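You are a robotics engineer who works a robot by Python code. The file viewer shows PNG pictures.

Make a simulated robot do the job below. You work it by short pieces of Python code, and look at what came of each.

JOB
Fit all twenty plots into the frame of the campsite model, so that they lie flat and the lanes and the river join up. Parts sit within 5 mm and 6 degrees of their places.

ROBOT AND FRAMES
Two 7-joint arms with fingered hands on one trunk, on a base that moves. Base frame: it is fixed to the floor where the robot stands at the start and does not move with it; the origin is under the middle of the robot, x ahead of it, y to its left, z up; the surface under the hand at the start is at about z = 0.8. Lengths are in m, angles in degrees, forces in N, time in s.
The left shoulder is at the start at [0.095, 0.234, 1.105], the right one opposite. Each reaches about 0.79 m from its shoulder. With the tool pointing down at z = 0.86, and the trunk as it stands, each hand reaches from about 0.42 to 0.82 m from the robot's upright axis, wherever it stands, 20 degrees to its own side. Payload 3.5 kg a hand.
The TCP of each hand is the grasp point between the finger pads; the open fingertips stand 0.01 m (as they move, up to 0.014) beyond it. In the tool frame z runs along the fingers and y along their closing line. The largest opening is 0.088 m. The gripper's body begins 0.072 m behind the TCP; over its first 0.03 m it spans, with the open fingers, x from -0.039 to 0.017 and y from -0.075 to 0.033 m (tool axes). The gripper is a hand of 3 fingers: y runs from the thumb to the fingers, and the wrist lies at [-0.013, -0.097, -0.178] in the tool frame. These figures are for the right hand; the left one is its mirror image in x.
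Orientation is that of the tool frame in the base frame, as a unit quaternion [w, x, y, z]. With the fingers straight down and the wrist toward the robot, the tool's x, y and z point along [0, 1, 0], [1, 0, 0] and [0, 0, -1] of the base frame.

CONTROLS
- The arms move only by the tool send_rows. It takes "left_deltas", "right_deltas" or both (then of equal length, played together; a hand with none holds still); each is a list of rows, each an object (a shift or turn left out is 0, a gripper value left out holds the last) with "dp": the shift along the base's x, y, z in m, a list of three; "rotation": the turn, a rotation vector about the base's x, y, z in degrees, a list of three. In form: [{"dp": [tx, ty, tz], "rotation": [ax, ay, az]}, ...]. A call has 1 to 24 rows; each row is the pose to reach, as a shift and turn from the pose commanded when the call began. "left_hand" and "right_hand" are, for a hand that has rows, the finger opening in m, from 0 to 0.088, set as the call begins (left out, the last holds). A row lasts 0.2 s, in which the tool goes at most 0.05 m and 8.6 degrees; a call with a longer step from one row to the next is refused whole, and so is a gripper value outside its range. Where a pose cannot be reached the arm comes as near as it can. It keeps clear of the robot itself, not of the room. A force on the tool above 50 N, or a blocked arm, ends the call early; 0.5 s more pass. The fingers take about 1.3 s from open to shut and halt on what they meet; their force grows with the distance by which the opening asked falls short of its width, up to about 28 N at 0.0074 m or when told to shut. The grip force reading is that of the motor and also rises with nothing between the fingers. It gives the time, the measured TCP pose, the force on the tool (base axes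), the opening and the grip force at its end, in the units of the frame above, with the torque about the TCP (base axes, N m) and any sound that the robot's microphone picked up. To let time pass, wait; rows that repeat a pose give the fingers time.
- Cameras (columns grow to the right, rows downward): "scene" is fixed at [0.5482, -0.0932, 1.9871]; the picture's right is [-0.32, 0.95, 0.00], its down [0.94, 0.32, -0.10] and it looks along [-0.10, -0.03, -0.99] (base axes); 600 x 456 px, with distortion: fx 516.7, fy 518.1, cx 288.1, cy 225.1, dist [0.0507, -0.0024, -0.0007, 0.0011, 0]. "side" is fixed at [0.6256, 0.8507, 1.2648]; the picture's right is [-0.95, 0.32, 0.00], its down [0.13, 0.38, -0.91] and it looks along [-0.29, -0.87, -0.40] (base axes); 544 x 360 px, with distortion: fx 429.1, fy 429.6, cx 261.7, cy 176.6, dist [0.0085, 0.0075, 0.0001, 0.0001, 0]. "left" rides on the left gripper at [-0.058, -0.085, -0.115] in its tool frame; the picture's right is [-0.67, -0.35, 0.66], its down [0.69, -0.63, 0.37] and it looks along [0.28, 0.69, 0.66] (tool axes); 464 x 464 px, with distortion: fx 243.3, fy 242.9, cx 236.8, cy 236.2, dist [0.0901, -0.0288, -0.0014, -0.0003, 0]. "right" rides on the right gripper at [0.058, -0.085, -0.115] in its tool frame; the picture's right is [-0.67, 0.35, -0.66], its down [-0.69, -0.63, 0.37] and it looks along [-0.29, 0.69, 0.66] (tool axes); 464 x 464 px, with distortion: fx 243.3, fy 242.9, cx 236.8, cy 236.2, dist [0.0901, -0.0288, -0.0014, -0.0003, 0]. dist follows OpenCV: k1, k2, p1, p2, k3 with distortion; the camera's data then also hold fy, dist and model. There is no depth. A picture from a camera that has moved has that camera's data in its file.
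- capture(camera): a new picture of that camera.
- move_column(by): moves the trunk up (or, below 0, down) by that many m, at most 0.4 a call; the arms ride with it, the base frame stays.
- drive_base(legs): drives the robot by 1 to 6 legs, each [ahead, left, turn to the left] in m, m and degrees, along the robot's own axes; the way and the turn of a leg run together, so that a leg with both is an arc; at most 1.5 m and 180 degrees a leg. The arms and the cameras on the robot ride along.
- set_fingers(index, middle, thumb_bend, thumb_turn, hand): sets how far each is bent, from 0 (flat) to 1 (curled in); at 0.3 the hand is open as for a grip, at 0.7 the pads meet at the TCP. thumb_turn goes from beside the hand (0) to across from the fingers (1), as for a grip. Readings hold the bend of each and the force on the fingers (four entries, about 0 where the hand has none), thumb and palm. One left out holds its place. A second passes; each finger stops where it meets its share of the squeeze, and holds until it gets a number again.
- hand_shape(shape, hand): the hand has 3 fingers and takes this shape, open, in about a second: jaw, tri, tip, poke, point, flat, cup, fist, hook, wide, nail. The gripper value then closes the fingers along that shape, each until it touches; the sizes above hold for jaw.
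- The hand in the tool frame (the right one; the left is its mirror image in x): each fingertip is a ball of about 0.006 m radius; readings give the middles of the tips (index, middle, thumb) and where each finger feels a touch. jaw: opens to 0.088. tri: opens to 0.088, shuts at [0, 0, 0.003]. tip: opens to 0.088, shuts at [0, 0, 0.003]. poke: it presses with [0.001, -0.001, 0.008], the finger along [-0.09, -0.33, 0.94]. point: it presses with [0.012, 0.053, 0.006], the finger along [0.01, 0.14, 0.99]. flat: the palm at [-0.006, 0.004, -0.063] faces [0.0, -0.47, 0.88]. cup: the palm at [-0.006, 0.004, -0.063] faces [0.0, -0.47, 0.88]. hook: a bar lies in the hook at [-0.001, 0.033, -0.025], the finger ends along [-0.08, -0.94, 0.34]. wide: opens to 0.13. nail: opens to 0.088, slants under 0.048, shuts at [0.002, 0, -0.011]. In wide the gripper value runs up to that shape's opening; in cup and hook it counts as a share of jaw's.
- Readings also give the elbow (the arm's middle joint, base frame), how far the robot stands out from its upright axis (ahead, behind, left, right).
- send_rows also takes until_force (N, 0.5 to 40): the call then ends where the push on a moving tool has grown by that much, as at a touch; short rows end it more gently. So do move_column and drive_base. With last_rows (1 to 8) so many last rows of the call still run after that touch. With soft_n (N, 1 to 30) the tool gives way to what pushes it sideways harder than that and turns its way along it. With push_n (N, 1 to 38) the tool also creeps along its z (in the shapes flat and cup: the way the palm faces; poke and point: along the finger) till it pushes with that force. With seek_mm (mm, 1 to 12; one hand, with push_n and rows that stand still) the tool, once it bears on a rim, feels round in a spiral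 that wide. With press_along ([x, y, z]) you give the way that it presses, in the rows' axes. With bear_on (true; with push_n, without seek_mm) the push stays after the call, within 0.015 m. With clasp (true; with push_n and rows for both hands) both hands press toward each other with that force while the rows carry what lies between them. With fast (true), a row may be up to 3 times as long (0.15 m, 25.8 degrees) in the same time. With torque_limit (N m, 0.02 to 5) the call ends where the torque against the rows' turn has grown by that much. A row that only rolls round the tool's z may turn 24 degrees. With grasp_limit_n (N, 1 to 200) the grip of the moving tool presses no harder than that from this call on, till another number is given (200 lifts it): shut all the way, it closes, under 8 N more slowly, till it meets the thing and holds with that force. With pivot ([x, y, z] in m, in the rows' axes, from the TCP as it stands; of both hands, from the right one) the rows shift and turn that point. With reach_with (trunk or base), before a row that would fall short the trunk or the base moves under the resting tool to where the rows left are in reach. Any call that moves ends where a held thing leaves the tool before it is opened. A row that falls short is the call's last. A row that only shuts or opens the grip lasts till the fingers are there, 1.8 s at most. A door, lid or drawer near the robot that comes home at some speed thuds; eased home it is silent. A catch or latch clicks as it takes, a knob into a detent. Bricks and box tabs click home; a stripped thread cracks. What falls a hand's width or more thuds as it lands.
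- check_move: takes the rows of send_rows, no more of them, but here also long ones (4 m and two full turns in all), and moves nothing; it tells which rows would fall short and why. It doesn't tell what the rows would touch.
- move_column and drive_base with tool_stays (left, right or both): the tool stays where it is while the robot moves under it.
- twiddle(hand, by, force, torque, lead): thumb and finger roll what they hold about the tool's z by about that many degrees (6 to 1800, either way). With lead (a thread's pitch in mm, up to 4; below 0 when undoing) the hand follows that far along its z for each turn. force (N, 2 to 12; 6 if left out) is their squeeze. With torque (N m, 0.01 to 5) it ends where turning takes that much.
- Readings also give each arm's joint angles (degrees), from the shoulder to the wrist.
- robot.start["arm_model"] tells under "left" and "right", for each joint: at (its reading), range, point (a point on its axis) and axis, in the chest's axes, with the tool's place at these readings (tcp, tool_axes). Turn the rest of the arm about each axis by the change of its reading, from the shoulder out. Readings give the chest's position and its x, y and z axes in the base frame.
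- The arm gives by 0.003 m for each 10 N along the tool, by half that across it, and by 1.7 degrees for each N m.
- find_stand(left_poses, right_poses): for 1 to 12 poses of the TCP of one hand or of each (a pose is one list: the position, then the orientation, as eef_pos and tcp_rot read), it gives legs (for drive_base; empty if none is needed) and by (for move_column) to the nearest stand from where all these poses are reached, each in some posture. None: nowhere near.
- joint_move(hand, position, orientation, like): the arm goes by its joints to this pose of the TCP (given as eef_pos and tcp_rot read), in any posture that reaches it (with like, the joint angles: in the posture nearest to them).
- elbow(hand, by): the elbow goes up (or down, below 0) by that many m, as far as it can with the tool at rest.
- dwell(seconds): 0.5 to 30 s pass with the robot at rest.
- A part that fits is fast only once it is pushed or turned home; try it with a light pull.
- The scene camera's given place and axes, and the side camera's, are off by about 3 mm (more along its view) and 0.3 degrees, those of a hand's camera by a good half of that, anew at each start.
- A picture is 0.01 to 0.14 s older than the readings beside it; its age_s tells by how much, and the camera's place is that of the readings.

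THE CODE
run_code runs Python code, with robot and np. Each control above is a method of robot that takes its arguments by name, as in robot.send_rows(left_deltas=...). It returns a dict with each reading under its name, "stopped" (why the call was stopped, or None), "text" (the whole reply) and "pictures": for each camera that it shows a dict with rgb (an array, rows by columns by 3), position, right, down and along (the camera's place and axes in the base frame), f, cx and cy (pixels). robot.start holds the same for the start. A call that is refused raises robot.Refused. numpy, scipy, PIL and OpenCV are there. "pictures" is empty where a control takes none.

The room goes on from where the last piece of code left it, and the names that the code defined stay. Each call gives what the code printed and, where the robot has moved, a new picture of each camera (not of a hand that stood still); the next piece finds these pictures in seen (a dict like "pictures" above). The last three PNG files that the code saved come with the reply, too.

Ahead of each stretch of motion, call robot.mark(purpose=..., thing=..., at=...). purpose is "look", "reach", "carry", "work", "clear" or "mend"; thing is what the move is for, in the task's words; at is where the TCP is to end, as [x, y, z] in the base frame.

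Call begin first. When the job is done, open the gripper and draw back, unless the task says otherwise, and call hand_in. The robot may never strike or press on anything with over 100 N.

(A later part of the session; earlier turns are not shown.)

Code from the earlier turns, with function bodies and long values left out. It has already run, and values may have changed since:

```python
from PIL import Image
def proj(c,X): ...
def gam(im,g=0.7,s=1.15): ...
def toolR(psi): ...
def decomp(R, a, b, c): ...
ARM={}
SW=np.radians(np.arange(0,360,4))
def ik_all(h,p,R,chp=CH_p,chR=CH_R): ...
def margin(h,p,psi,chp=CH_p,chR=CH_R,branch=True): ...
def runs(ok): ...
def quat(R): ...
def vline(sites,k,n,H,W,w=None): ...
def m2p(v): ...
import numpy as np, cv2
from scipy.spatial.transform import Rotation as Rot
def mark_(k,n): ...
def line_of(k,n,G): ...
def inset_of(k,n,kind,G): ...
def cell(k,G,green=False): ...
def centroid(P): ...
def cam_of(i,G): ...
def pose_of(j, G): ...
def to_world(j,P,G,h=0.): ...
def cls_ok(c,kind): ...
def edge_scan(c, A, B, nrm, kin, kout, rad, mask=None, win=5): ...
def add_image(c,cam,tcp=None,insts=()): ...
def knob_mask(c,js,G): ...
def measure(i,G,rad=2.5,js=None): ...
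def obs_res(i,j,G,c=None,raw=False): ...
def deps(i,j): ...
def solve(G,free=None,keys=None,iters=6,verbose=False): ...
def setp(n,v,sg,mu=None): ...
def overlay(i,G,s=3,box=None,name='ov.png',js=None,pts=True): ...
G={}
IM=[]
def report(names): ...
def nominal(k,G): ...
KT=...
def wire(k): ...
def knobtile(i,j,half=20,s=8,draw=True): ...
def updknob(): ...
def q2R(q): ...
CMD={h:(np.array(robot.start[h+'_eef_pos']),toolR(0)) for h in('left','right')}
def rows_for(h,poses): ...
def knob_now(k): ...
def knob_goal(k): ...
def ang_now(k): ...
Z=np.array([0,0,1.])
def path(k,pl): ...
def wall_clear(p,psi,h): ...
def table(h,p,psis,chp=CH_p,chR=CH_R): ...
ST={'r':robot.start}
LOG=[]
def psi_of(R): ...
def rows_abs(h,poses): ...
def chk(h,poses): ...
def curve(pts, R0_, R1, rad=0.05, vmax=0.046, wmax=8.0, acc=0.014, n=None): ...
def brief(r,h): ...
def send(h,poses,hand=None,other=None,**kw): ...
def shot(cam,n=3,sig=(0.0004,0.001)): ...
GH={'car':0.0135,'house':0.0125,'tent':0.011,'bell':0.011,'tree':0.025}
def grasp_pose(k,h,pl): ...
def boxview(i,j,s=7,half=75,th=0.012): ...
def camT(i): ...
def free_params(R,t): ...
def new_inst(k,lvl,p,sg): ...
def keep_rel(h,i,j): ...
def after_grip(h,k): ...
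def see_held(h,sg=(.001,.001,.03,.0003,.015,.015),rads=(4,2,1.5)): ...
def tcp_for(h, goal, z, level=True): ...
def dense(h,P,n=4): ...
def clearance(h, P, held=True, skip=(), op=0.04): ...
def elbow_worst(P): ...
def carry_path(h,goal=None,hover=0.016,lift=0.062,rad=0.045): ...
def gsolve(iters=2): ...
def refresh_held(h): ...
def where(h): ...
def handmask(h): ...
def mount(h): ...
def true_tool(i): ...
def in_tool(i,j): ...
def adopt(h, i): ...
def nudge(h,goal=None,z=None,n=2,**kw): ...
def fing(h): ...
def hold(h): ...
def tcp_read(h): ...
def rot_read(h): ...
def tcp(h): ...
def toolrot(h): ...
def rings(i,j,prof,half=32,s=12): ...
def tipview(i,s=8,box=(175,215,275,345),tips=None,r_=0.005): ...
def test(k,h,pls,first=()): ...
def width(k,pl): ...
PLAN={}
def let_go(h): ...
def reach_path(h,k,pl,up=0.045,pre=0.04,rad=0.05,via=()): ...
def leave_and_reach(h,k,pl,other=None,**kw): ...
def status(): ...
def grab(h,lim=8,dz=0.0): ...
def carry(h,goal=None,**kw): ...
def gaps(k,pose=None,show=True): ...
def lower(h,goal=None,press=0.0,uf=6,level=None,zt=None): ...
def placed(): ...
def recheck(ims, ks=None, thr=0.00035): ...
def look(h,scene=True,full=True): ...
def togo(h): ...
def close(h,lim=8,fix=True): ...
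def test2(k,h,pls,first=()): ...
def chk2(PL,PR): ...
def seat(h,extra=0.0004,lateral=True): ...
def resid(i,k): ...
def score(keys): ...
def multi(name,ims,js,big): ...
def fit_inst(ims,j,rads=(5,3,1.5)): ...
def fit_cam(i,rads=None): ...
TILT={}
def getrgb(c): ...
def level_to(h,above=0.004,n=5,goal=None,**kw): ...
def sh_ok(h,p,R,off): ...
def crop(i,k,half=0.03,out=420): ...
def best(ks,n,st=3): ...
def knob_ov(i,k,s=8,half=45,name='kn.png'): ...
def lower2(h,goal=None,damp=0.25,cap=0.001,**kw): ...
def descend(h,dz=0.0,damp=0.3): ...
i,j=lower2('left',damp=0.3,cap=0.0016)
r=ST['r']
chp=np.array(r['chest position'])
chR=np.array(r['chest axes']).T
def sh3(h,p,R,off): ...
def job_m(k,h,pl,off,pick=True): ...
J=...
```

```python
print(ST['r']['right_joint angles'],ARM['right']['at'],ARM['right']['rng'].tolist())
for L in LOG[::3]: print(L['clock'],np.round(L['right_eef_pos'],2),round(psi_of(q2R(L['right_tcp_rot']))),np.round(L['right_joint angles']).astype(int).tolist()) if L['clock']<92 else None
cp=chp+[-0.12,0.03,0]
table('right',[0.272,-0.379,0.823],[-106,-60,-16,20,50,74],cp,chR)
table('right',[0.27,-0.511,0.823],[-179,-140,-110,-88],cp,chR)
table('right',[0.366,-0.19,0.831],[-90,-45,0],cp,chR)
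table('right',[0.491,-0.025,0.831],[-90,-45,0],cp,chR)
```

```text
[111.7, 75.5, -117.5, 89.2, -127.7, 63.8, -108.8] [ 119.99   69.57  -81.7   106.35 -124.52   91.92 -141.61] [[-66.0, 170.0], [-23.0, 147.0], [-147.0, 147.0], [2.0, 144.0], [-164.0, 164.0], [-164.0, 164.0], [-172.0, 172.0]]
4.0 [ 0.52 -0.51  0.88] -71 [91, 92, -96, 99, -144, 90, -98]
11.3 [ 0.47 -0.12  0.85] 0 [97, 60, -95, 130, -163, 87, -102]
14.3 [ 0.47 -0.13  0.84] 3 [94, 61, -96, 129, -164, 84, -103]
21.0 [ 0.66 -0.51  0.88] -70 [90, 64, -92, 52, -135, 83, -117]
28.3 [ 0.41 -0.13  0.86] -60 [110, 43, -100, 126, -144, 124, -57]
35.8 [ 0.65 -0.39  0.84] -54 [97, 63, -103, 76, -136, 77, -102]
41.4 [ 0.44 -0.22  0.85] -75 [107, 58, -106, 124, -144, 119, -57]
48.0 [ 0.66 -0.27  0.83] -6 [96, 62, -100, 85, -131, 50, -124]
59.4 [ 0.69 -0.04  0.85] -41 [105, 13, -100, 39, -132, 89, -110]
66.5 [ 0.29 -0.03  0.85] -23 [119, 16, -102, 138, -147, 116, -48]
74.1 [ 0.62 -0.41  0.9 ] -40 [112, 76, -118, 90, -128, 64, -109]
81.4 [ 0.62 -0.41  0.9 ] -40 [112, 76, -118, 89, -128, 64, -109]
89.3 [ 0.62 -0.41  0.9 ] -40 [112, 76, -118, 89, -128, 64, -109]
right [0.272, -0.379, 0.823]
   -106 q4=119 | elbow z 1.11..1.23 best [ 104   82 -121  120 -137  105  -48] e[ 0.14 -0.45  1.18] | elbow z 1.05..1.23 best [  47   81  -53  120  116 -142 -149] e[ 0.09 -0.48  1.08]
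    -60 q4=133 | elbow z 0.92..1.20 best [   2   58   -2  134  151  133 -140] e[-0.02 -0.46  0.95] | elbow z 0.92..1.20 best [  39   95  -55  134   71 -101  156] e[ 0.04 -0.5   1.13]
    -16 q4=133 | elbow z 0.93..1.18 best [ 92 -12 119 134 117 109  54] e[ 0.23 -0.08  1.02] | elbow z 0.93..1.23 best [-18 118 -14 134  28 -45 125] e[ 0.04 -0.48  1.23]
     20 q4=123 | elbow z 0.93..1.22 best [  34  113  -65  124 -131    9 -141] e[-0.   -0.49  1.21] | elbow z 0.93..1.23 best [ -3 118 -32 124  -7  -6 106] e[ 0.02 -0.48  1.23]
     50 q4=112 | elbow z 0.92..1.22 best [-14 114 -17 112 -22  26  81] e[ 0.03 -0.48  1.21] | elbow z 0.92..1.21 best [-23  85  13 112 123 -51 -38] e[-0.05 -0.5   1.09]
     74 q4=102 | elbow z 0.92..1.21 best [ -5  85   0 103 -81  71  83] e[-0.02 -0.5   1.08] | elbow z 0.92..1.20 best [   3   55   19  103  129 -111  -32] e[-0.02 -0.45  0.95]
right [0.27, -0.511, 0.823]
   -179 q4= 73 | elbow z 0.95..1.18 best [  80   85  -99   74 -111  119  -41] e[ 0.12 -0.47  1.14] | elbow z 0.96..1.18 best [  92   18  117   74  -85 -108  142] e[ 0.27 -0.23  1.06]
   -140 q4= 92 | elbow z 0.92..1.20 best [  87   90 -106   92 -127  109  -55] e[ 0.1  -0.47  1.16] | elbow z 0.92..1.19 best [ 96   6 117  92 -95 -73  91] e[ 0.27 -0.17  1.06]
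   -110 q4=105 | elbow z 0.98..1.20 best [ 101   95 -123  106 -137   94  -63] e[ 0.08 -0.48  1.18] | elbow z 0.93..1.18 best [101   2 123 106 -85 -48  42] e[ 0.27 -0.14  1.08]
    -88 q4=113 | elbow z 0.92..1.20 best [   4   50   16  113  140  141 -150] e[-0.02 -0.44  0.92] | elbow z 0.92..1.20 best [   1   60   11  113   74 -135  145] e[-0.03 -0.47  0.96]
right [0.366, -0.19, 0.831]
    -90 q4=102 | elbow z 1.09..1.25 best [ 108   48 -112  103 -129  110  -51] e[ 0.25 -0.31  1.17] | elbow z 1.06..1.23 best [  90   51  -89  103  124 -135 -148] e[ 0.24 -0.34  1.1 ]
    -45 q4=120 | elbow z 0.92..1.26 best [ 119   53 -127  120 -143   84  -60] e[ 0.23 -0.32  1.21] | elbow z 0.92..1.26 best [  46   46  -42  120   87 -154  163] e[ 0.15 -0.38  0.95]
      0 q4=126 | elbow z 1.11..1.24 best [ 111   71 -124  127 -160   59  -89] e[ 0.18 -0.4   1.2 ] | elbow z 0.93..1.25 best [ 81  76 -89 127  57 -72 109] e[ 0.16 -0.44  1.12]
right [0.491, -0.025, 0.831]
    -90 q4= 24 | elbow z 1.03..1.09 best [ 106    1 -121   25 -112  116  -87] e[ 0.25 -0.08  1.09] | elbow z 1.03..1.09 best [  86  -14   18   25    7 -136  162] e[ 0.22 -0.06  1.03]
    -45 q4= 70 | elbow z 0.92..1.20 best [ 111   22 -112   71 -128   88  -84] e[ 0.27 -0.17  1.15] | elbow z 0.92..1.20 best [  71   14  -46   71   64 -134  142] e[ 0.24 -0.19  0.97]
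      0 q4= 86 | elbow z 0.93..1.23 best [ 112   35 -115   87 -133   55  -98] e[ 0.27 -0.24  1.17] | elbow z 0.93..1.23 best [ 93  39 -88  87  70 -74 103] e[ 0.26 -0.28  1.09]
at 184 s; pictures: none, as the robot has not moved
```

```python
def sh3(h,p,R,off,full=False):
    Rz=Rot.from_euler('z',off[2],degrees=True).as_matrix(); cp=Rz@chp+[off[0],off[1],0]; cR=Rz@chR
    r_=ik_all(h,p,R,cp,cR)
    w=p+R@np.array([0.013 if h=='left' else -0.013,-0.097,-0.178]); d=np.linalg.norm(w-(cp+cR@ARM[h]['S']))
    if r_ is None: return (-99,d,None,None) if full else (-99,d)
    q,e,mg,W=r_; el=(e-cp)@Rz
    ok=(e[:,2]>0.97)&(el[:,1]*(1 if h=='left' else -1)>0.07)&(q[:,2]<-20)&(q[:,0]>30)
    ok&=((q[:,5]>10)&(q[:,4]<-60)&(q[:,6]<20)&(e[:,1]>-0.52)) if h=='right' else ((q[:,5]<-10)&(q[:,4]>20))
    m=np.where(ok,mg,-98); a=np.argmax(m)
    return (m[a],d,q[a].round().astype(int),e[a].round(2)) if full else (m[a],d)
J=[('15','right',0,False),('14','right',0,True),('14','right',-90,True),('2','right',-90,True),('19','right',-90,True),('12','right',-90,True),('12','right',-130,True),('7','right',-100,True),('7','right',-140,True),('1','left',-90,True)]
for dx in(0,-0.09,-0.11,-0.13,-0.15):
    for dy in(0,0.03,0.06,0.09):
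        if dx==0 and dy: continue
        o=(dx,dy,0); m=[job_m(k,h,pl,o,pk) for k,h,pl,pk in J]
        print(o[:2],' | '.join(k[0]+' '+' '.join('%d/%.2f'%x for x in mm) for k,mm in zip(J,m)))
```

```text
(0, 0) 15 -99/0.21 | 14 3/0.27 -99/0.21 | 14 -98/0.39 15/0.32 | 2 -99/0.19 38/0.51 | 19 23/0.40 2/0.26 | 12 -16/0.28 36/0.43 | 12 -10/0.27 40/0.46 | 7 -7/0.36 42/0.45 | 7 -18/0.34 44/0.48 | 1 0/0.25 47/0.44
(-0.09, 0) 15 0/0.30 | 14 -98/0.33 0/0.30 | 14 37/0.46 34/0.40 | 2 -99/0.25 25/0.58 | 19 30/0.49 18/0.33 | 12 20/0.35 36/0.49 | 12 11/0.35 34/0.53 | 7 -6/0.42 38/0.52 | 7 18/0.41 33/0.56 | 1 19/0.34 50/0.53
(-0.09, 0.03) 15 3/0.30 | 14 -23/0.35 0/0.29 | 14 38/0.48 32/0.39 | 2 -4/0.26 33/0.56 | 19 31/0.49 16/0.32 | 12 27/0.37 41/0.47 | 12 12/0.36 39/0.51 | 7 21/0.44 38/0.50 | 7 21/0.42 35/0.54 | 1 19/0.34 49/0.54
(-0.09, 0.06) 15 7/0.31 | 14 0/0.37 0/0.29 | 14 38/0.50 30/0.38 | 2 0/0.28 37/0.55 | 19 31/0.50 14/0.31 | 12 25/0.39 40/0.45 | 12 13/0.37 39/0.50 | 7 9/0.46 40/0.49 | 7 25/0.44 35/0.53 | 1 20/0.34 47/0.54
(-0.09, 0.09) 15 11/0.32 | 14 12/0.39 2/0.30 | 14 39/0.52 29/0.38 | 2 6/0.30 36/0.54 | 19 32/0.51 12/0.31 | 12 -21/0.40 41/0.43 | 12 15/0.38 40/0.48 | 7 -4/0.48 39/0.48 | 7 29/0.46 36/0.52 | 1 21/0.35 44/0.55
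(-0.11, 0) 15 4/0.31 | 14 -98/0.35 4/0.31 | 14 39/0.48 36/0.42 | 2 -22/0.26 -99/0.60 | 19 32/0.51 23/0.35 | 12 23/0.37 35/0.51 | 12 14/0.36 32/0.55 | 7 23/0.43 37/0.53 | 7 21/0.42 28/0.57 | 1 24/0.36 49/0.55
(-0.11, 0.03) 15 6/0.32 | 14 15/0.36 3/0.31 | 14 37/0.49 35/0.41 | 2 -4/0.28 27/0.58 | 19 32/0.51 20/0.34 | 12 30/0.39 40/0.49 | 12 15/0.37 36/0.53 | 7 19/0.45 38/0.52 | 7 25/0.44 31/0.56 | 1 24/0.36 47/0.56
(-0.11, 0.06) 15 9/0.33 | 14 6/0.38 3/0.31 | 14 36/0.51 32/0.40 | 2 1/0.29 35/0.57 | 19 33/0.52 18/0.33 | 12 23/0.40 40/0.47 | 12 16/0.38 38/0.51 | 7 7/0.47 38/0.51 | 7 28/0.46 33/0.55 | 1 24/0.36 43/0.56
(-0.11, 0.09) 15 14/0.34 | 14 -7/0.40 5/0.32 | 14 36/0.53 30/0.40 | 2 6/0.31 37/0.56 | 19 34/0.53 16/0.33 | 12 14/0.42 39/0.45 | 12 19/0.40 37/0.50 | 7 -5/0.49 38/0.49 | 7 33/0.48 34/0.54 | 1 26/0.36 38/0.57
(-0.13, 0) 15 7/0.33 | 14 11/0.36 7/0.33 | 14 37/0.49 35/0.44 | 2 -17/0.28 -99/0.61 | 19 33/0.53 27/0.37 | 12 27/0.39 33/0.52 | 12 18/0.38 29/0.56 | 7 28/0.45 35/0.55 | 7 25/0.44 -99/0.59 | 1 29/0.38 39/0.57
(-0.13, 0.03) 15 9/0.34 | 14 16/0.38 6/0.33 | 14 37/0.51 33/0.43 | 2 -20/0.29 -99/0.60 | 19 34/0.53 24/0.36 | 12 30/0.40 39/0.50 | 12 19/0.39 33/0.55 | 7 18/0.47 38/0.54 | 7 27/0.46 27/0.58 | 1 29/0.38 35/0.57
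(-0.13, 0.06) 15 12/0.34 | 14 -21/0.40 7/0.33 | 14 37/0.53 32/0.42 | 2 2/0.31 21/0.59 | 19 35/0.54 22/0.35 | 12 23/0.42 40/0.48 | 12 20/0.40 35/0.53 | 7 4/0.49 38/0.52 | 7 30/0.47 30/0.57 | 1 29/0.38 29/0.58
(-0.13, 0.09) 15 17/0.35 | 14 -3/0.42 8/0.34 | 14 37/0.55 31/0.42 | 2 7/0.33 35/0.57 | 19 37/0.55 21/0.34 | 12 13/0.43 39/0.47 | 12 22/0.42 36/0.52 | 7 -7/0.51 38/0.51 | 7 36/0.49 31/0.56 | 1 30/0.38 15/0.59
(-0.15, 0) 15 11/0.35 | 14 17/0.38 11/0.35 | 14 37/0.51 34/0.45 | 2 -21/0.29 -99/0.63 | 19 35/0.55 32/0.39 | 12 31/0.41 32/0.53 | 12 20/0.40 24/0.58 | 7 25/0.46 32/0.57 | 7 27/0.46 -99/0.61 | 1 34/0.40 16/0.59
(-0.15, 0.03) 15 13/0.36 | 14 17/0.39 10/0.35 | 14 35/0.52 33/0.45 | 2 0/0.31 -99/0.62 | 19 36/0.55 29/0.38 | 12 29/0.42 37/0.52 | 12 21/0.41 30/0.56 | 7 15/0.48 36/0.55 | 7 30/0.47 -99/0.60 | 1 34/0.40 -99/0.59
(-0.15, 0.06) 15 16/0.36 | 14 20/0.41 10/0.35 | 14 34/0.54 33/0.44 | 2 -18/0.32 -99/0.60 | 19 37/0.56 27/0.37 | 12 21/0.43 39/0.50 | 12 22/0.42 33/0.55 | 7 2/0.50 38/0.54 | 7 32/0.49 18/0.59 | 1 34/0.40 -99/0.60
(-0.15, 0.09) 15 20/0.37 | 14 21/0.43 12/0.36 | 14 34/0.56 32/0.43 | 2 8/0.34 -99/0.59 | 19 39/0.57 26/0.36 | 12 10/0.45 40/0.48 | 12 24/0.43 35/0.53 | 7 -98/0.52 38/0.53 | 7 39/0.51 28/0.58 | 1 35/0.40 -99/0.61
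at 184 s; pictures: none, as the robot has not moved
```

```python
print(len(SW),np.degrees(SW[:3])); SW0=SW.copy(); SW=np.linspace(SW0[0],SW0[-1],240)
def job_m(k,h,pl,off,pick=True,tilt=0):
    old=TILT.get(k,0); TILT[k]=tilt; p,R=grasp_pose(k,h,pl); TILT[k]=old
    g_=knob_goal(k)+Z*GH[KT[k]]; out=[]
    for a,b in ([(p,R)] if pick else [])+[(g_,toolR(pl)@Rot.from_euler('y',tilt,degrees=True).as_matrix())]:
        x=[sh3(h,a+Z*z,b,off) for z in(0,0.05)]; out.append((min(x[0][0],x[1][0]),x[0][1]))
    return out
for h,t in(('right',0),('left',0),('left',10),('left',-10)): print('1',h,t,np.round(job_m('1',h,-90,(0,0,0),True,t),2).tolist())
J=[('15','right',0,False,0),('14','right',0,True,0),('14','right',-90,True,0),('2','right',-90,True,0),('2','right',-90,True,10),('19','right',-90,True,0),('12','right',-100,True,0),('7','right',-125,True,0)]
for th in(0,12,24):
  for sx in(-0.09,-0.12,-0.15):
    for sy in(0.02,0.06,0.10):
        # sx,sy: shift of the right shoulder
        S0=chp+chR@ARM['right']['S']; Rz=Rot.from_euler('z',th,degrees=True).as_matrix(); o=S0+[sx,sy,0]-Rz@S0; o=(round(o[0],3),round(o[1],3),th)
        m=[job_m(k,h,pl,o,pk,t) for k,h,pl,pk,t in J]
        print(np.array(o).tolist(),' | '.join(k[0]+' '+' '.join('%d/%.2f'%x for x in mm) for k,mm in zip(J,m)))
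```

```text
90 [0. 4. 8.]
1 right 0 [[-98.0, 0.52], [21.14, 0.56]]
1 left 0 [[0.18, 0.25], [47.82, 0.44]]
1 left 10 [[-99.0, 0.24], [39.45, 0.41]]
1 left -10 [[4.22, 0.27], [42.74, 0.47]]
[-0.09, 0.02, 0.0] 15 2/0.30 | 14 11/0.34 0/0.29 | 14 40/0.47 33/0.39 | 2 -7/0.26 31/0.57 | 2 0/0.27 35/0.54 | 19 31/0.49 17/0.33 | 12 16/0.36 38/0.49 | 7 22/0.42 36/0.54
[-0.09, 0.06, 0.0] 15 7/0.31 | 14 15/0.37 0/0.29 | 14 39/0.50 30/0.38 | 2 1/0.28 38/0.55 | 2 8/0.30 36/0.53 | 19 33/0.50 14/0.31 | 12 23/0.38 41/0.47 | 7 29/0.44 37/0.52
[-0.09, 0.1, 0.0] 15 13/0.32 | 14 20/0.40 3/0.30 | 14 40/0.52 29/0.38 | 2 9/0.31 37/0.53 | 2 17/0.33 35/0.51 | 19 35/0.51 12/0.31 | 12 -22/0.40 41/0.44 | 7 39/0.47 38/0.50
[-0.12, 0.02, 0.0] 15 7/0.33 | 14 10/0.37 5/0.32 | 14 38/0.50 35/0.42 | 2 -5/0.28 -99/0.60 | 2 0/0.29 30/0.57 | 19 34/0.52 23/0.35 | 12 20/0.38 37/0.51 | 7 27/0.44 32/0.56
[-0.12, 0.06, 0.0] 15 11/0.34 | 14 18/0.39 5/0.32 | 14 38/0.52 33/0.41 | 2 1/0.30 32/0.58 | 2 8/0.32 36/0.55 | 19 36/0.53 20/0.34 | 12 28/0.40 39/0.49 | 7 34/0.46 34/0.55
[-0.12, 0.1, 0.0] 15 17/0.35 | 14 22/0.42 8/0.33 | 14 37/0.55 31/0.40 | 2 10/0.33 37/0.56 | 2 19/0.35 36/0.53 | 19 37/0.54 18/0.33 | 12 29/0.42 40/0.47 | 7 40/0.49 35/0.53
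[-0.15, 0.02, 0.0] 15 12/0.35 | 14 19/0.39 10/0.35 | 14 37/0.52 35/0.45 | 2 0/0.30 -99/0.62 | 2 -13/0.31 -99/0.60 | 19 37/0.55 30/0.38 | 12 26/0.41 34/0.54 | 7 32/0.46 15/0.59
[-0.15, 0.06, 0.0] 15 16/0.36 | 14 21/0.41 10/0.35 | 14 36/0.54 33/0.44 | 2 -18/0.32 -99/0.60 | 2 10/0.34 32/0.58 | 19 38/0.56 27/0.37 | 12 34/0.43 38/0.51 | 7 39/0.49 30/0.57
[-0.15, 0.1, 0.0] 15 22/0.38 | 14 24/0.44 13/0.36 | 14 35/0.57 32/0.43 | 2 12/0.35 12/0.59 | 2 23/0.36 36/0.56 | 19 39/0.57 25/0.36 | 12 27/0.45 39/0.49 | 7 36/0.51 33/0.56
[-0.136, -0.004, 12.0] 15 2/0.30 | 14 19/0.34 0/0.29 | 14 11/0.47 33/0.39 | 2 -3/0.26 37/0.57 | 2 3/0.27 36/0.54 | 19 32/0.49 16/0.33 | 12 4/0.36 39/0.49 | 7 22/0.42 34/0.54
[-0.136, 0.036, 12.0] 15 6/0.31 | 14 23/0.37 0/0.29 | 14 40/0.50 30/0.38 | 2 3/0.28 37/0.55 | 2 9/0.30 36/0.52 | 19 33/0.50 13/0.31 | 12 22/0.38 39/0.47 | 7 30/0.44 36/0.52
[-0.136, 0.076, 12.0] 15 9/0.32 | 14 23/0.40 3/0.30 | 14 43/0.52 29/0.38 | 2 9/0.31 37/0.53 | 2 11/0.33 35/0.51 | 19 35/0.51 11/0.30 | 12 29/0.40 39/0.44 | 7 -5/0.47 37/0.50
[-0.166, -0.004, 12.0] 15 7/0.33 | 14 21/0.37 5/0.32 | 14 41/0.50 34/0.42 | 2 -2/0.28 -99/0.59 | 2 3/0.29 36/0.57 | 19 35/0.52 23/0.35 | 12 20/0.38 37/0.51 | 7 27/0.44 31/0.56
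[-0.166, 0.036, 12.0] 15 11/0.34 | 14 25/0.39 5/0.32 | 14 41/0.52 33/0.41 | 2 4/0.30 33/0.58 | 2 11/0.32 36/0.55 | 19 36/0.53 20/0.34 | 12 28/0.40 38/0.49 | 7 36/0.46 34/0.55
[-0.166, 0.076, 12.0] 15 16/0.35 | 14 27/0.42 8/0.33 | 14 41/0.55 30/0.40 | 2 11/0.33 37/0.56 | 2 16/0.35 36/0.53 | 19 38/0.54 18/0.33 | 12 22/0.42 39/0.47 | 7 26/0.49 34/0.53
[-0.196, -0.004, 12.0] 15 12/0.35 | 14 -4/0.39 10/0.35 | 14 39/0.52 35/0.45 | 2 0/0.30 -99/0.62 | 2 5/0.31 -99/0.60 | 19 38/0.55 30/0.38 | 12 26/0.41 36/0.54 | 7 33/0.46 16/0.59
[-0.196, 0.036, 12.0] 15 16/0.36 | 14 25/0.41 10/0.35 | 14 38/0.54 33/0.44 | 2 6/0.32 -99/0.60 | 2 12/0.34 32/0.58 | 19 39/0.56 27/0.37 | 12 34/0.43 37/0.51 | 7 42/0.49 30/0.57
[-0.196, 0.076, 12.0] 15 22/0.38 | 14 29/0.44 13/0.36 | 14 37/0.57 32/0.43 | 2 13/0.35 15/0.59 | 2 19/0.36 36/0.56 | 19 39/0.57 25/0.36 | 12 28/0.45 37/0.49 | 7 38/0.51 32/0.56
[-0.177, -0.037, 24.0] 15 1/0.30 | 14 16/0.34 0/0.29 | 14 31/0.47 33/0.39 | 2 -3/0.26 37/0.57 | 2 0/0.27 36/0.54 | 19 32/0.49 17/0.33 | 12 15/0.36 37/0.49 | 7 23/0.42 34/0.54
[-0.177, 0.003, 24.0] 15 5/0.31 | 14 15/0.37 0/0.30 | 14 32/0.50 30/0.38 | 2 1/0.28 37/0.55 | 2 2/0.30 36/0.52 | 19 33/0.50 14/0.31 | 12 21/0.38 38/0.47 | 7 25/0.44 35/0.52
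[-0.177, 0.043, 24.0] 15 11/0.32 | 14 16/0.40 2/0.30 | 14 35/0.53 28/0.38 | 2 3/0.31 36/0.53 | 2 2/0.33 34/0.51 | 19 36/0.51 12/0.31 | 12 20/0.40 38/0.44 | 7 26/0.47 36/0.50
[-0.207, -0.037, 24.0] 15 7/0.33 | 14 20/0.37 5/0.32 | 14 36/0.50 34/0.42 | 2 0/0.28 -99/0.60 | 2 5/0.29 35/0.57 | 19 35/0.52 23/0.35 | 12 20/0.38 36/0.51 | 7 29/0.44 31/0.56
[-0.207, 0.003, 24.0] 15 10/0.34 | 14 19/0.39 5/0.32 | 14 37/0.52 31/0.41 | 2 4/0.30 32/0.58 | 2 7/0.32 35/0.55 | 19 37/0.53 20/0.34 | 12 26/0.40 37/0.49 | 7 29/0.46 33/0.55
[-0.207, 0.043, 24.0] 15 15/0.35 | 14 19/0.42 7/0.33 | 14 40/0.55 30/0.40 | 2 8/0.33 36/0.56 | 2 7/0.35 35/0.53 | 19 40/0.54 18/0.33 | 12 25/0.42 37/0.47 | 7 30/0.49 34/0.53
[-0.237, -0.037, 24.0] 15 12/0.35 | 14 24/0.39 10/0.35 | 14 41/0.52 34/0.45 | 2 2/0.30 -99/0.62 | 2 7/0.31 -99/0.60 | 19 39/0.55 30/0.38 | 12 26/0.41 34/0.54 | 7 -5/0.46 15/0.59
[-0.237, 0.003, 24.0] 15 15/0.36 | 14 23/0.41 10/0.35 | 14 42/0.54 33/0.44 | 2 8/0.32 -99/0.60 | 2 12/0.34 32/0.58 | 19 41/0.56 27/0.37 | 12 30/0.43 36/0.51 | 7 34/0.49 29/0.57
[-0.237, 0.043, 24.0] 15 20/0.38 | 14 23/0.44 13/0.36 | 14 40/0.57 30/0.43 | 2 12/0.35 13/0.59 | 2 12/0.36 36/0.56 | 19 38/0.57 25/0.36 | 12 29/0.45 36/0.49 | 7 35/0.51 32/0.56
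at 184 s; pictures: none, as the robot has not moved
```

```python
def floorview(i,xr=(-1.2,0.3),yr=(-0.7,1.0),ppm=500):
    c=cam_of(i,G); xs=np.arange(xr[1],xr[0],-1/ppm); ys=np.arange(yr[1],yr[0],-1/ppm)
    X=np.stack([*np.meshgrid(xs,ys,indexing='ij'),np.zeros((len(xs),len(ys)))],-1).reshape(-1,3)
    d=X-c['position']; ok=(d@c['along'])/np.linalg.norm(d,axis=1)>0.55
    X[~ok]=c['position']+c['along']
    u=np.vstack([proj(c,X[a:a+100000]) for a in range(0,len(X),100000)]); u[~ok]=-10; u=u.reshape(len(xs),len(ys),2).astype(np.float32)
    im=cv2.remap(gam(c['rgb']),u[...,0],u[...,1],cv2.INTER_CUBIC)
    f=lambda x,y:(int((yr[1]-y)*ppm),int((xr[1]-x)*ppm))
    for o,col in(((0,0),(255,255,0)),((-0.115,0.10),(0,255,255))):
        cv2.rectangle(im,f(o[0]+0.2,o[1]+0.26),f(o[0]-0.23,o[1]-0.26),col,1)
    for x in np.arange(-1.2,0.3,0.2): cv2.putText(im,'%.1f'%x,f(x,yr[1]),0,0.5,(255,255,255),1)
    for y in np.arange(-0.6,1,0.2): cv2.putText(im,'%.1f'%y,f(xr[1]-0.04,y),0,0.5,(255,255,255),1)
    return im
Image.fromarray(np.hstack([floorview(90),floorview(82)])).save('fl.png')
Image.fromarray(np.hstack([cv2.resize(gam(IM[a]['rgb']),None,fx=1.8,fy=1.8,interpolation=cv2.INTER_CUBIC) for a in(90,82)])).save('fl2.png')
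print(robot.start.get('stands out'))
```

```text
[0.619, 0.23, 0.545, 0.479]
at 184 s; pictures: fl.png, fl2.png
```

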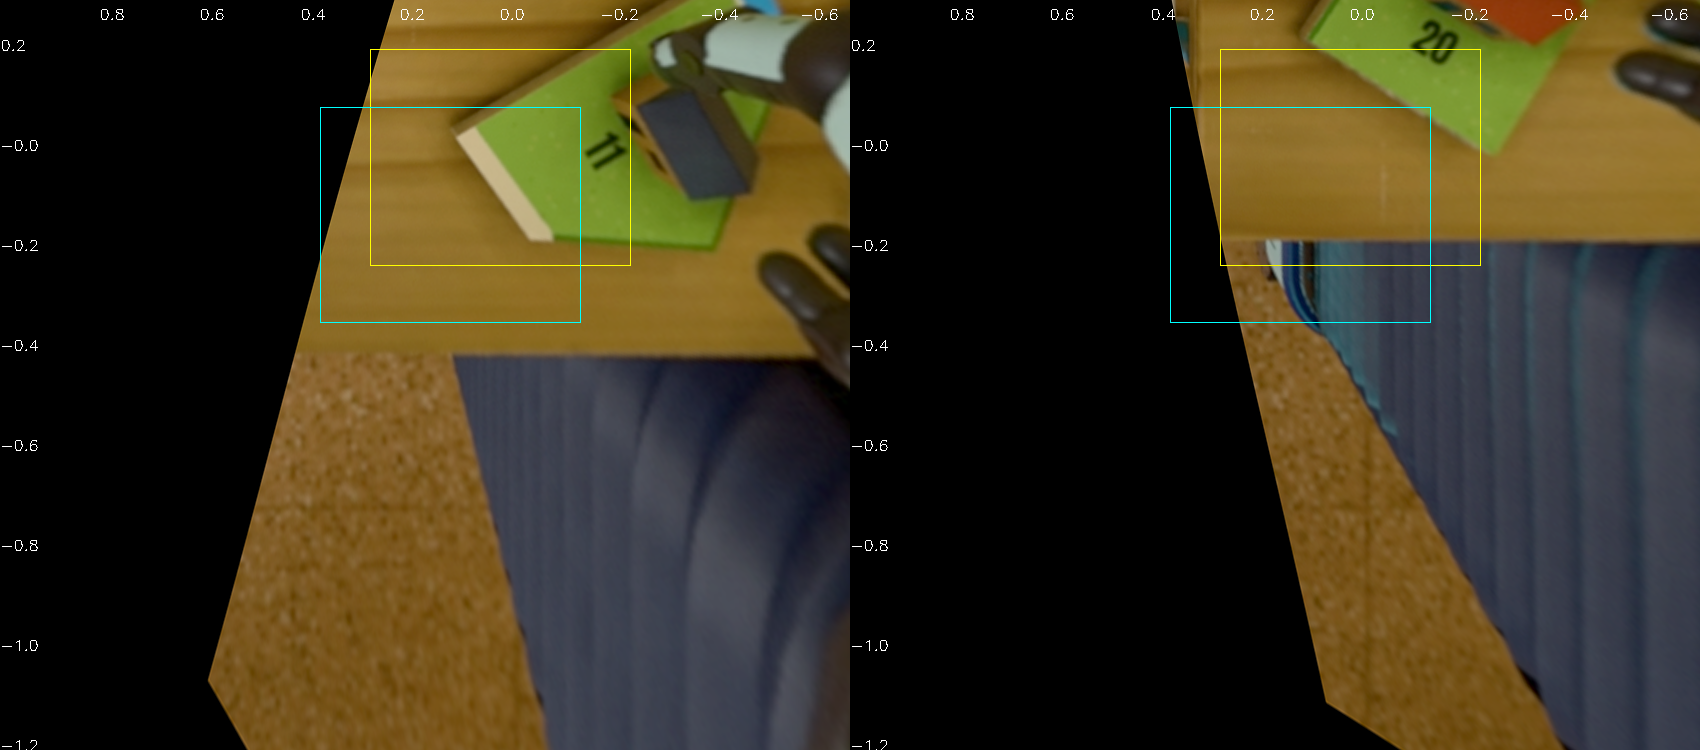

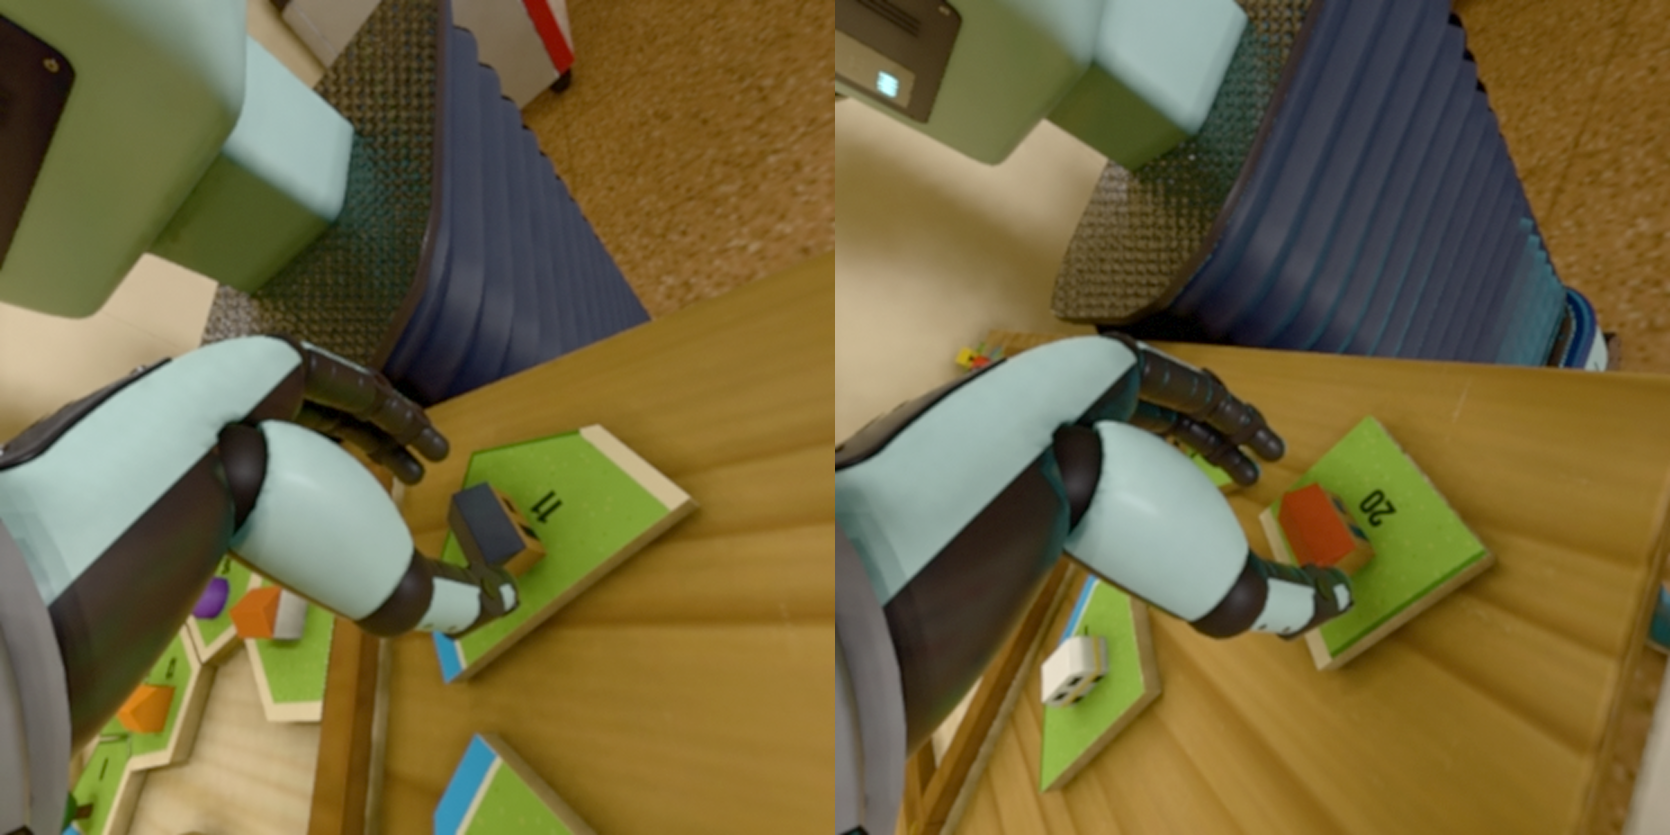

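```python
SW=SW0
DRV=np.array([-0.115,0.10,0])
p1,R1=grasp_pose('1','left',-90); a=tcp('left'); park=np.array([*(p1[:2]-DRV[:2]),0.885])
PL=hold('left')*2+curve([a,[a[0],a[1],0.885],park],toolrot('left'),R1,rad=0.04)
p,R=grasp_pose('15','right',0); b=tcp('right')
PR=curve([b,[p[0],p[1],0.89],p+Z*0.024],toolrot('right'),R,rad=0.05,n=len(PL))
print(len(PL),len(PR),chk2(PL,PR),clearance('left',PL[2:],False,skip=('11',),op=0.047),clearance('right',PR,False,skip=('15',),op=0.036),elbow_worst(PR),p)
assert chk2(PL,PR).startswith('every')
robot.mark(purpose='clear',thing='plot 11',at=park.round(4).tolist())
let_go('left'); PLAN['left']=('1',-90,0.031); PLAN['right']=('15',0,0.020)
robot.mark(purpose='reach',thing='plot 15',at=p.round(4).tolist())
r=send('right',PR,hand=0.036,other=(PL,0.047))
ims=look('right'); togo('right'); knob_ov(ims[0],'15')
```

```text
15 15 every row is in reach (0.0212, '6') (0.0883, '19') -0.547 [ 0.65395912 -0.16344725  0.82413946]
t=187.4 stopped: None | right [0.6531, -0.1642, 0.8484] psi -59.40 err [-1.3  0.4 -0.2] [-0.16  0.03  0.27] F [-0.7, -0.1, 0.3] gap 0.035 grip 0.1 q [110, 32, -114, 66, -125, 91, -88] elb [0.3949, -0.2538, 1.1555] out 0.332 {}
t=187.4 stopped: None | left [0.5162, 0.0887, 0.884] psi -29.33 err [-2.  -0.6  1.7] [-0.18  0.05  0.18] F [-0.3, -0.6, 0.6] gap 0.046 grip 0.1 q [100, 62, -91, 118, 73, -59, 80] elb [0.3428, 0.4054, 1.1501] out 0.332 {}
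  cam 96 corr [ 0.2  1.4 -0.8  0.9 -1.4  1.1] sd [0.06 0.09 0.15 0.82 0.91 0.41] n 22 rms 0.19
 3:(0.4,-0.3,-0.1°) 4:(0.3,0.3,-0.3°) 5:(-1.0,1.6,-0.6°) 6:(-0.1,-0.6,0.5°) 8:(0.4,-0.2,-0.2°) 9:(-0.0,-0.4,-0.5°) 10:(-1.5,0.1,0.1°) 11:(0.9,0.8,-0.1°) 13:(0.9,-0.5,0.5°) 16:(-0.1,0.6,0.1°) 17:(-0.2,1.2,-0.5°) 18:(0.4,-1.0,-0.8°) 20:(0.7,-0.6,0.6°)
  to go (tool axes, mm) [-0.2 -0.3 23.9] turn [ 0.2 -0.2 -0.3]
at 187 s; pictures: scene, right, left, side, kn.png
```

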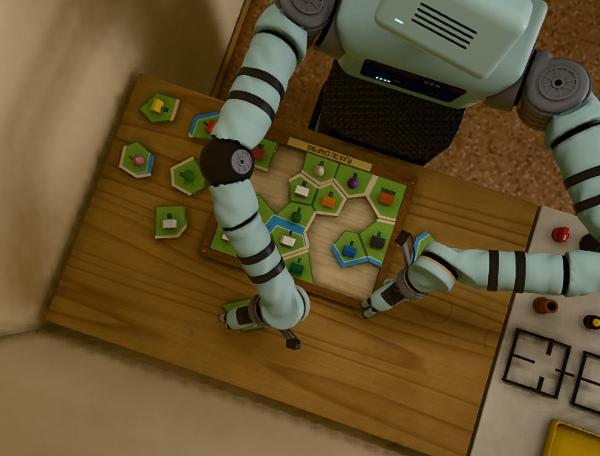

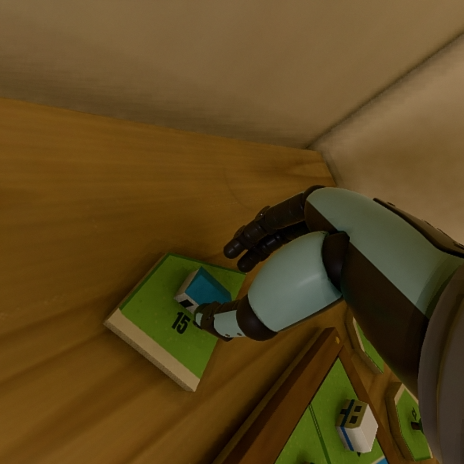

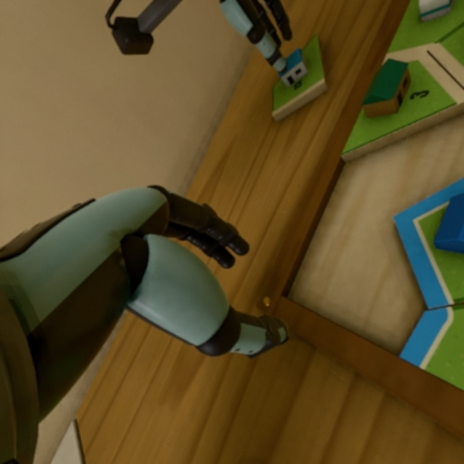

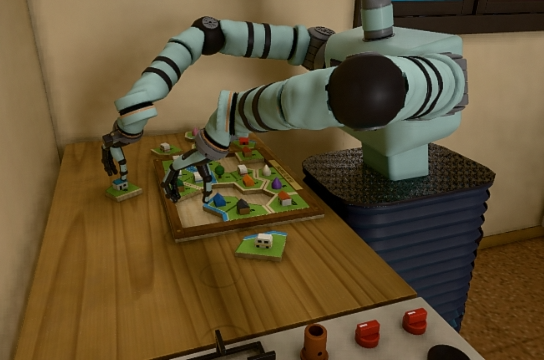

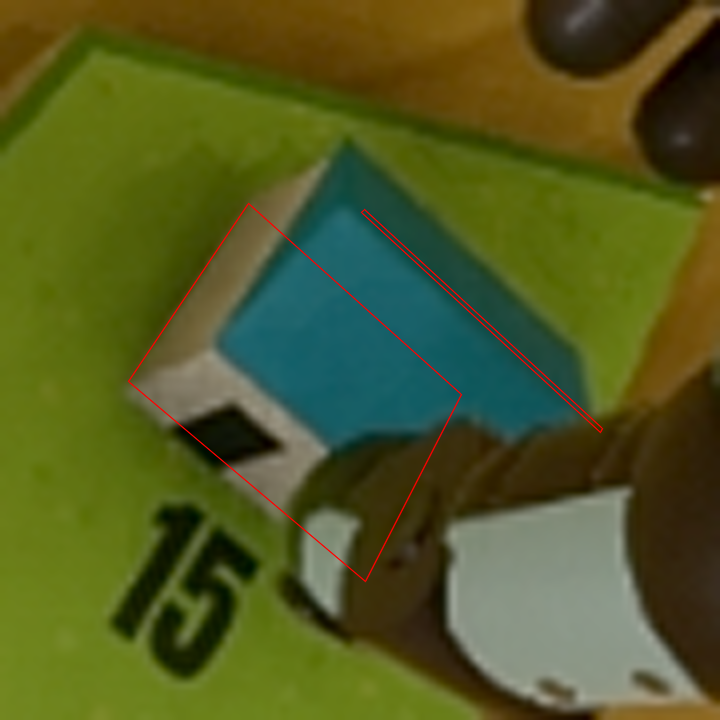

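```python
p,R=grasp_pose('15','right',0); g_=knob_goal('15')+Z*GH['house']-DRV
t=chk('right',[(p+Z*0.07,R),(g_+Z*0.06,toolR(0)),(g_,toolR(0))]); print(t); assert t.startswith('every')
d=descend('right')
assert np.abs(d).max()<0.003
i,j=close('right')
overlay(i,G,4,(60,180,300,420),'ov.png')
```

```text
every row is in reach
t=188.6 stopped: None | right [0.6547, -0.1634, 0.8236] psi -59.98 err [ 0.5  1.1 -1. ] [-0.17 -0.23 -0.03] F [0.1, -0.5, 0.0] gap 0.035 grip 0.1 q [108, 30, -114, 65, -126, 89, -85] elb [0.3959, -0.2517, 1.1361] out 0.328 {}
  cam 98 corr [ 0.4  0.5 -0.1 -0.7  0.9  1.1] sd [0.05 0.09 0.14 1.07 1.05 0.81] n 12 rms 0.16
  to go (tool axes, mm) [-0.6  0.1 -0.3] turn [0.1 0.3 0.2]
t=190.1 stopped: None | right [0.6542, -0.1635, 0.8231] psi -59.87 err [ 0.   1.  -1.5] [-0.25 -0.37  0.08] F [0.7, -1.1, -0.8] gap 0.0164 grip 7.9 q [108, 31, -114, 65, -126, 89, -85] elb [0.397, -0.25, 1.139] out 0.328 {}
  fingers [5.4, 2.3, 0.0, 0.0, 7.8, 0.0] [[0.0055, 0.0147, 0.0042], [-0.0108, 0.0147, 0.003], [0.0006, -0.0157, 0.0029]] [[0.0053, 0.011, 0.0045], [-0.0101, 0.011, 0.0036], [0.0001, -0.0107, 0.0033]]
  cam 99 corr [-0.   0.1 -0.9  0.1 -0.4 -0.8] sd [0.37 0.52 0.39 1.22 1.45 1.32] n 5 rms 0.15
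  held 15 moved [ 0.3 -2.4] turn 0.04 dz 0.06 tilt [0.21 0.41] sd [0.06 0.16 3.1  0.19 6.81 3.48] n 6 rms 0.06 knob in tool [-3.1 -0.6 10.6]
at 190 s; pictures: scene, right, side, ov.png
```

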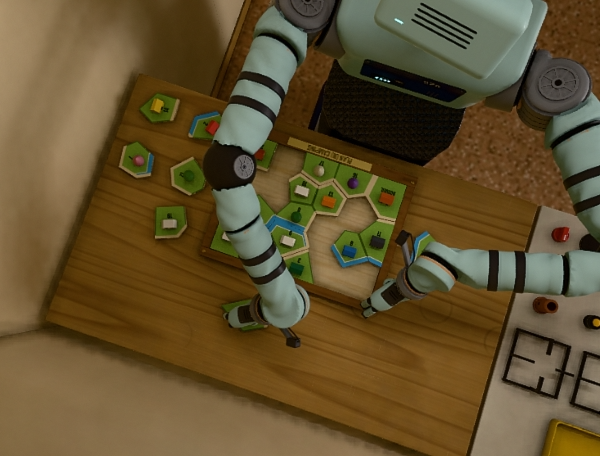

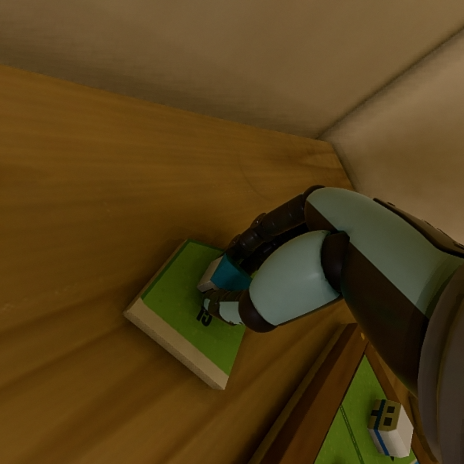

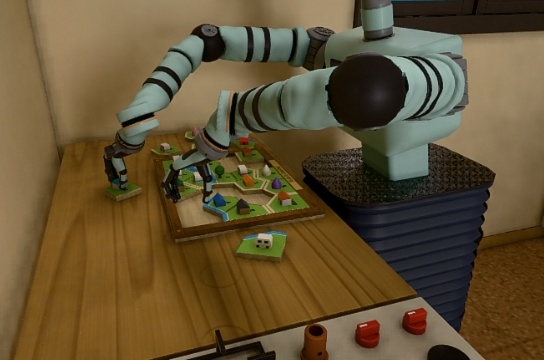

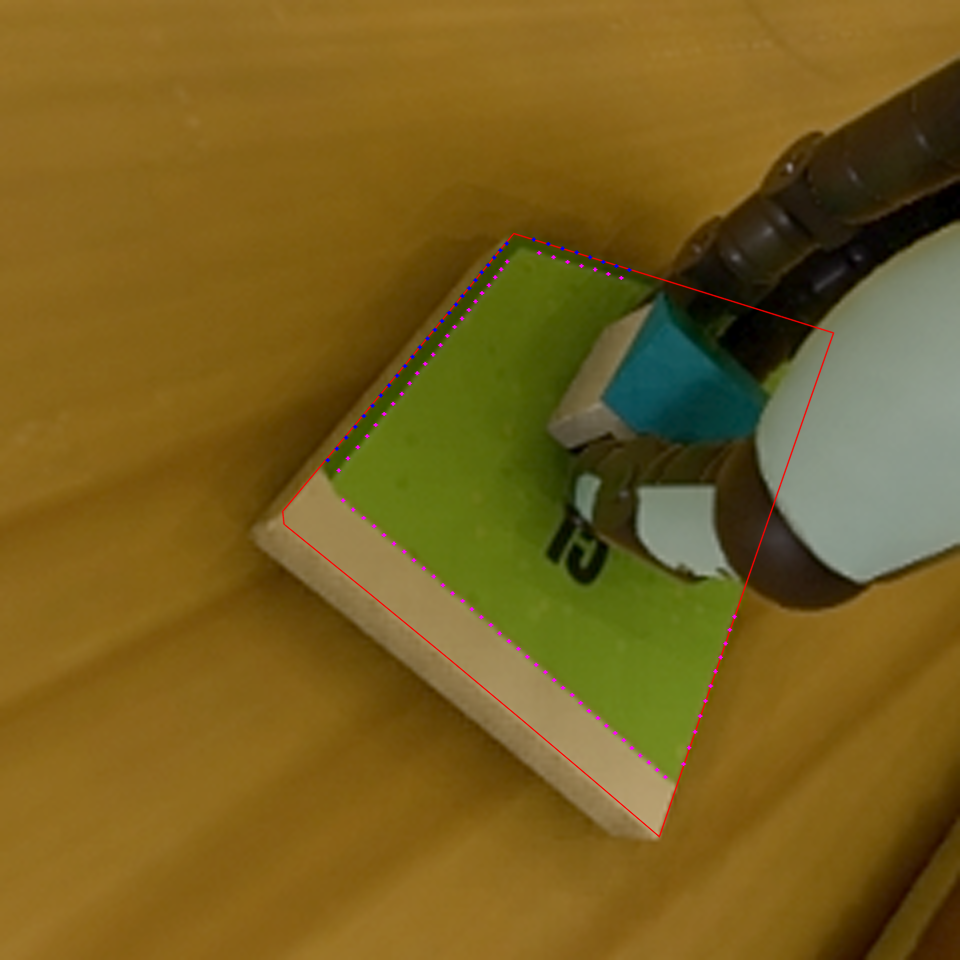

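```python
g_=knob_goal('15')+Z*GH['house']
robot.mark(purpose='carry',thing='plot 15',at=g_.round(4).tolist())
adopt('right',i); a,Ra=tcp('right'),toolrot('right')
P=curve([a,a+Z*0.078,a+Z*0.078+[-0.02,-0.045,0]],Ra,Rot.from_euler('z',14,degrees=True).as_matrix()@Ra,rad=0.04)
t=chk('right',P); print(len(P),t,clearance('right',P,op=0.02)); assert t.startswith('every')
r=send('right',P); fing('right'); assert not r['stopped']
i,j=see_held('right',sg=(.002,.002,.08,.0015,.04,.04),rads=(6,3,1.5))
assert sum(r['right_finger forces'][:2])>4
pre=dict(r)
r=robot.drive_base(legs=[[-0.115,0.10,0]]); ST['r']=r; LOG.append({k:v for k,v in r.items() if k!='pictures'})
print(r['text'][:400]); print(r['robot x, y, heading'],r['stopped'])
for h in('left','right'):
    print(h,np.array(r[h+'_eef_pos'])-pre[h+'_eef_pos']); CMD[h]=(CMD[h][0]+DRV,CMD[h][1])
fing('right')
```

```text
7 every row is in reach (0.0664, '4')
t=191.9 stopped: None | right [0.6335, -0.2082, 0.903] psi -45.80 err [-0.7  1.3  0.4] [-0.12 -0.01  0.15] F [-0.4, -0.1, 0.3] gap 0.0163 grip 8.2 q [118, 49, -115, 86, -127, 84, -92] elb [0.3634, -0.3275, 1.2068] out 0.404 {}
  fingers [5.3, 2.1, 0.0, 0.0, 7.4, 0.0] [[0.0055, 0.0147, 0.0042], [-0.0108, 0.0147, 0.003], [0.0006, -0.0157, 0.0029]] [[0.006, 0.0112, 0.0038], [-0.0099, 0.0112, 0.0024], [0.0, -0.0111, 0.0029]]
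  cam 100 corr [ 0.4  0.6 -0.1 -1.2  0.  -0.7] sd [0.2  0.24 0.43 1.05 1.24 0.65] n 17 rms 0.17
  held 15 slip [-0.1  0.1 -1.   0.1  7.9  8.6] sd [ 0.08  0.25  3.28  0.3  11.14  3.4 ] n 6 rms 0.06
  off goal xy [262.73  53.01] yaw -45.61 above seat 71.33 tilt [0.6  1.48]
clock: 193.9
left_eef_pos: [0.4031, 0.1901, 0.8833]
left_tcp_rot: [0.0, 0.863, 0.505, -0.001]
left_force: [0.0, 0.5, 0.2]
left_moment: [0.0, 0.0, -0.04]
left_finger_gap: 0.046
left_grasp_force: 0.1
left_shape: jaw
left_bend: [0.49, 0.49, 0.49, 1.0]
left_finger forces: [0.0, 0.0, 0.1, 0.0, 0.0, 0.1]
left_fingertips: [[-0.0054, 0.029, 0.0025], [0.0091, 0.0288, 0.0029], [0.0003, -0.03, 0.0032]]
left_
[-0.1141, 0.101, 0.2] None
left [-0.113   0.1016 -0.0006]
right [-0.1147  0.1012  0.0002]
  fingers [5.3, 2.2, 0.0, 0.1, 7.5, 0.0] [[0.0055, 0.0147, 0.0042], [-0.0108, 0.0147, 0.003], [0.0006, -0.0157, 0.0029]] [[0.0044, 0.0116, 0.0035], [-0.0103, 0.0106, 0.0027], [0.0003, -0.01, 0.0036]]
at 194 s; pictures: scene, right, left, side
```

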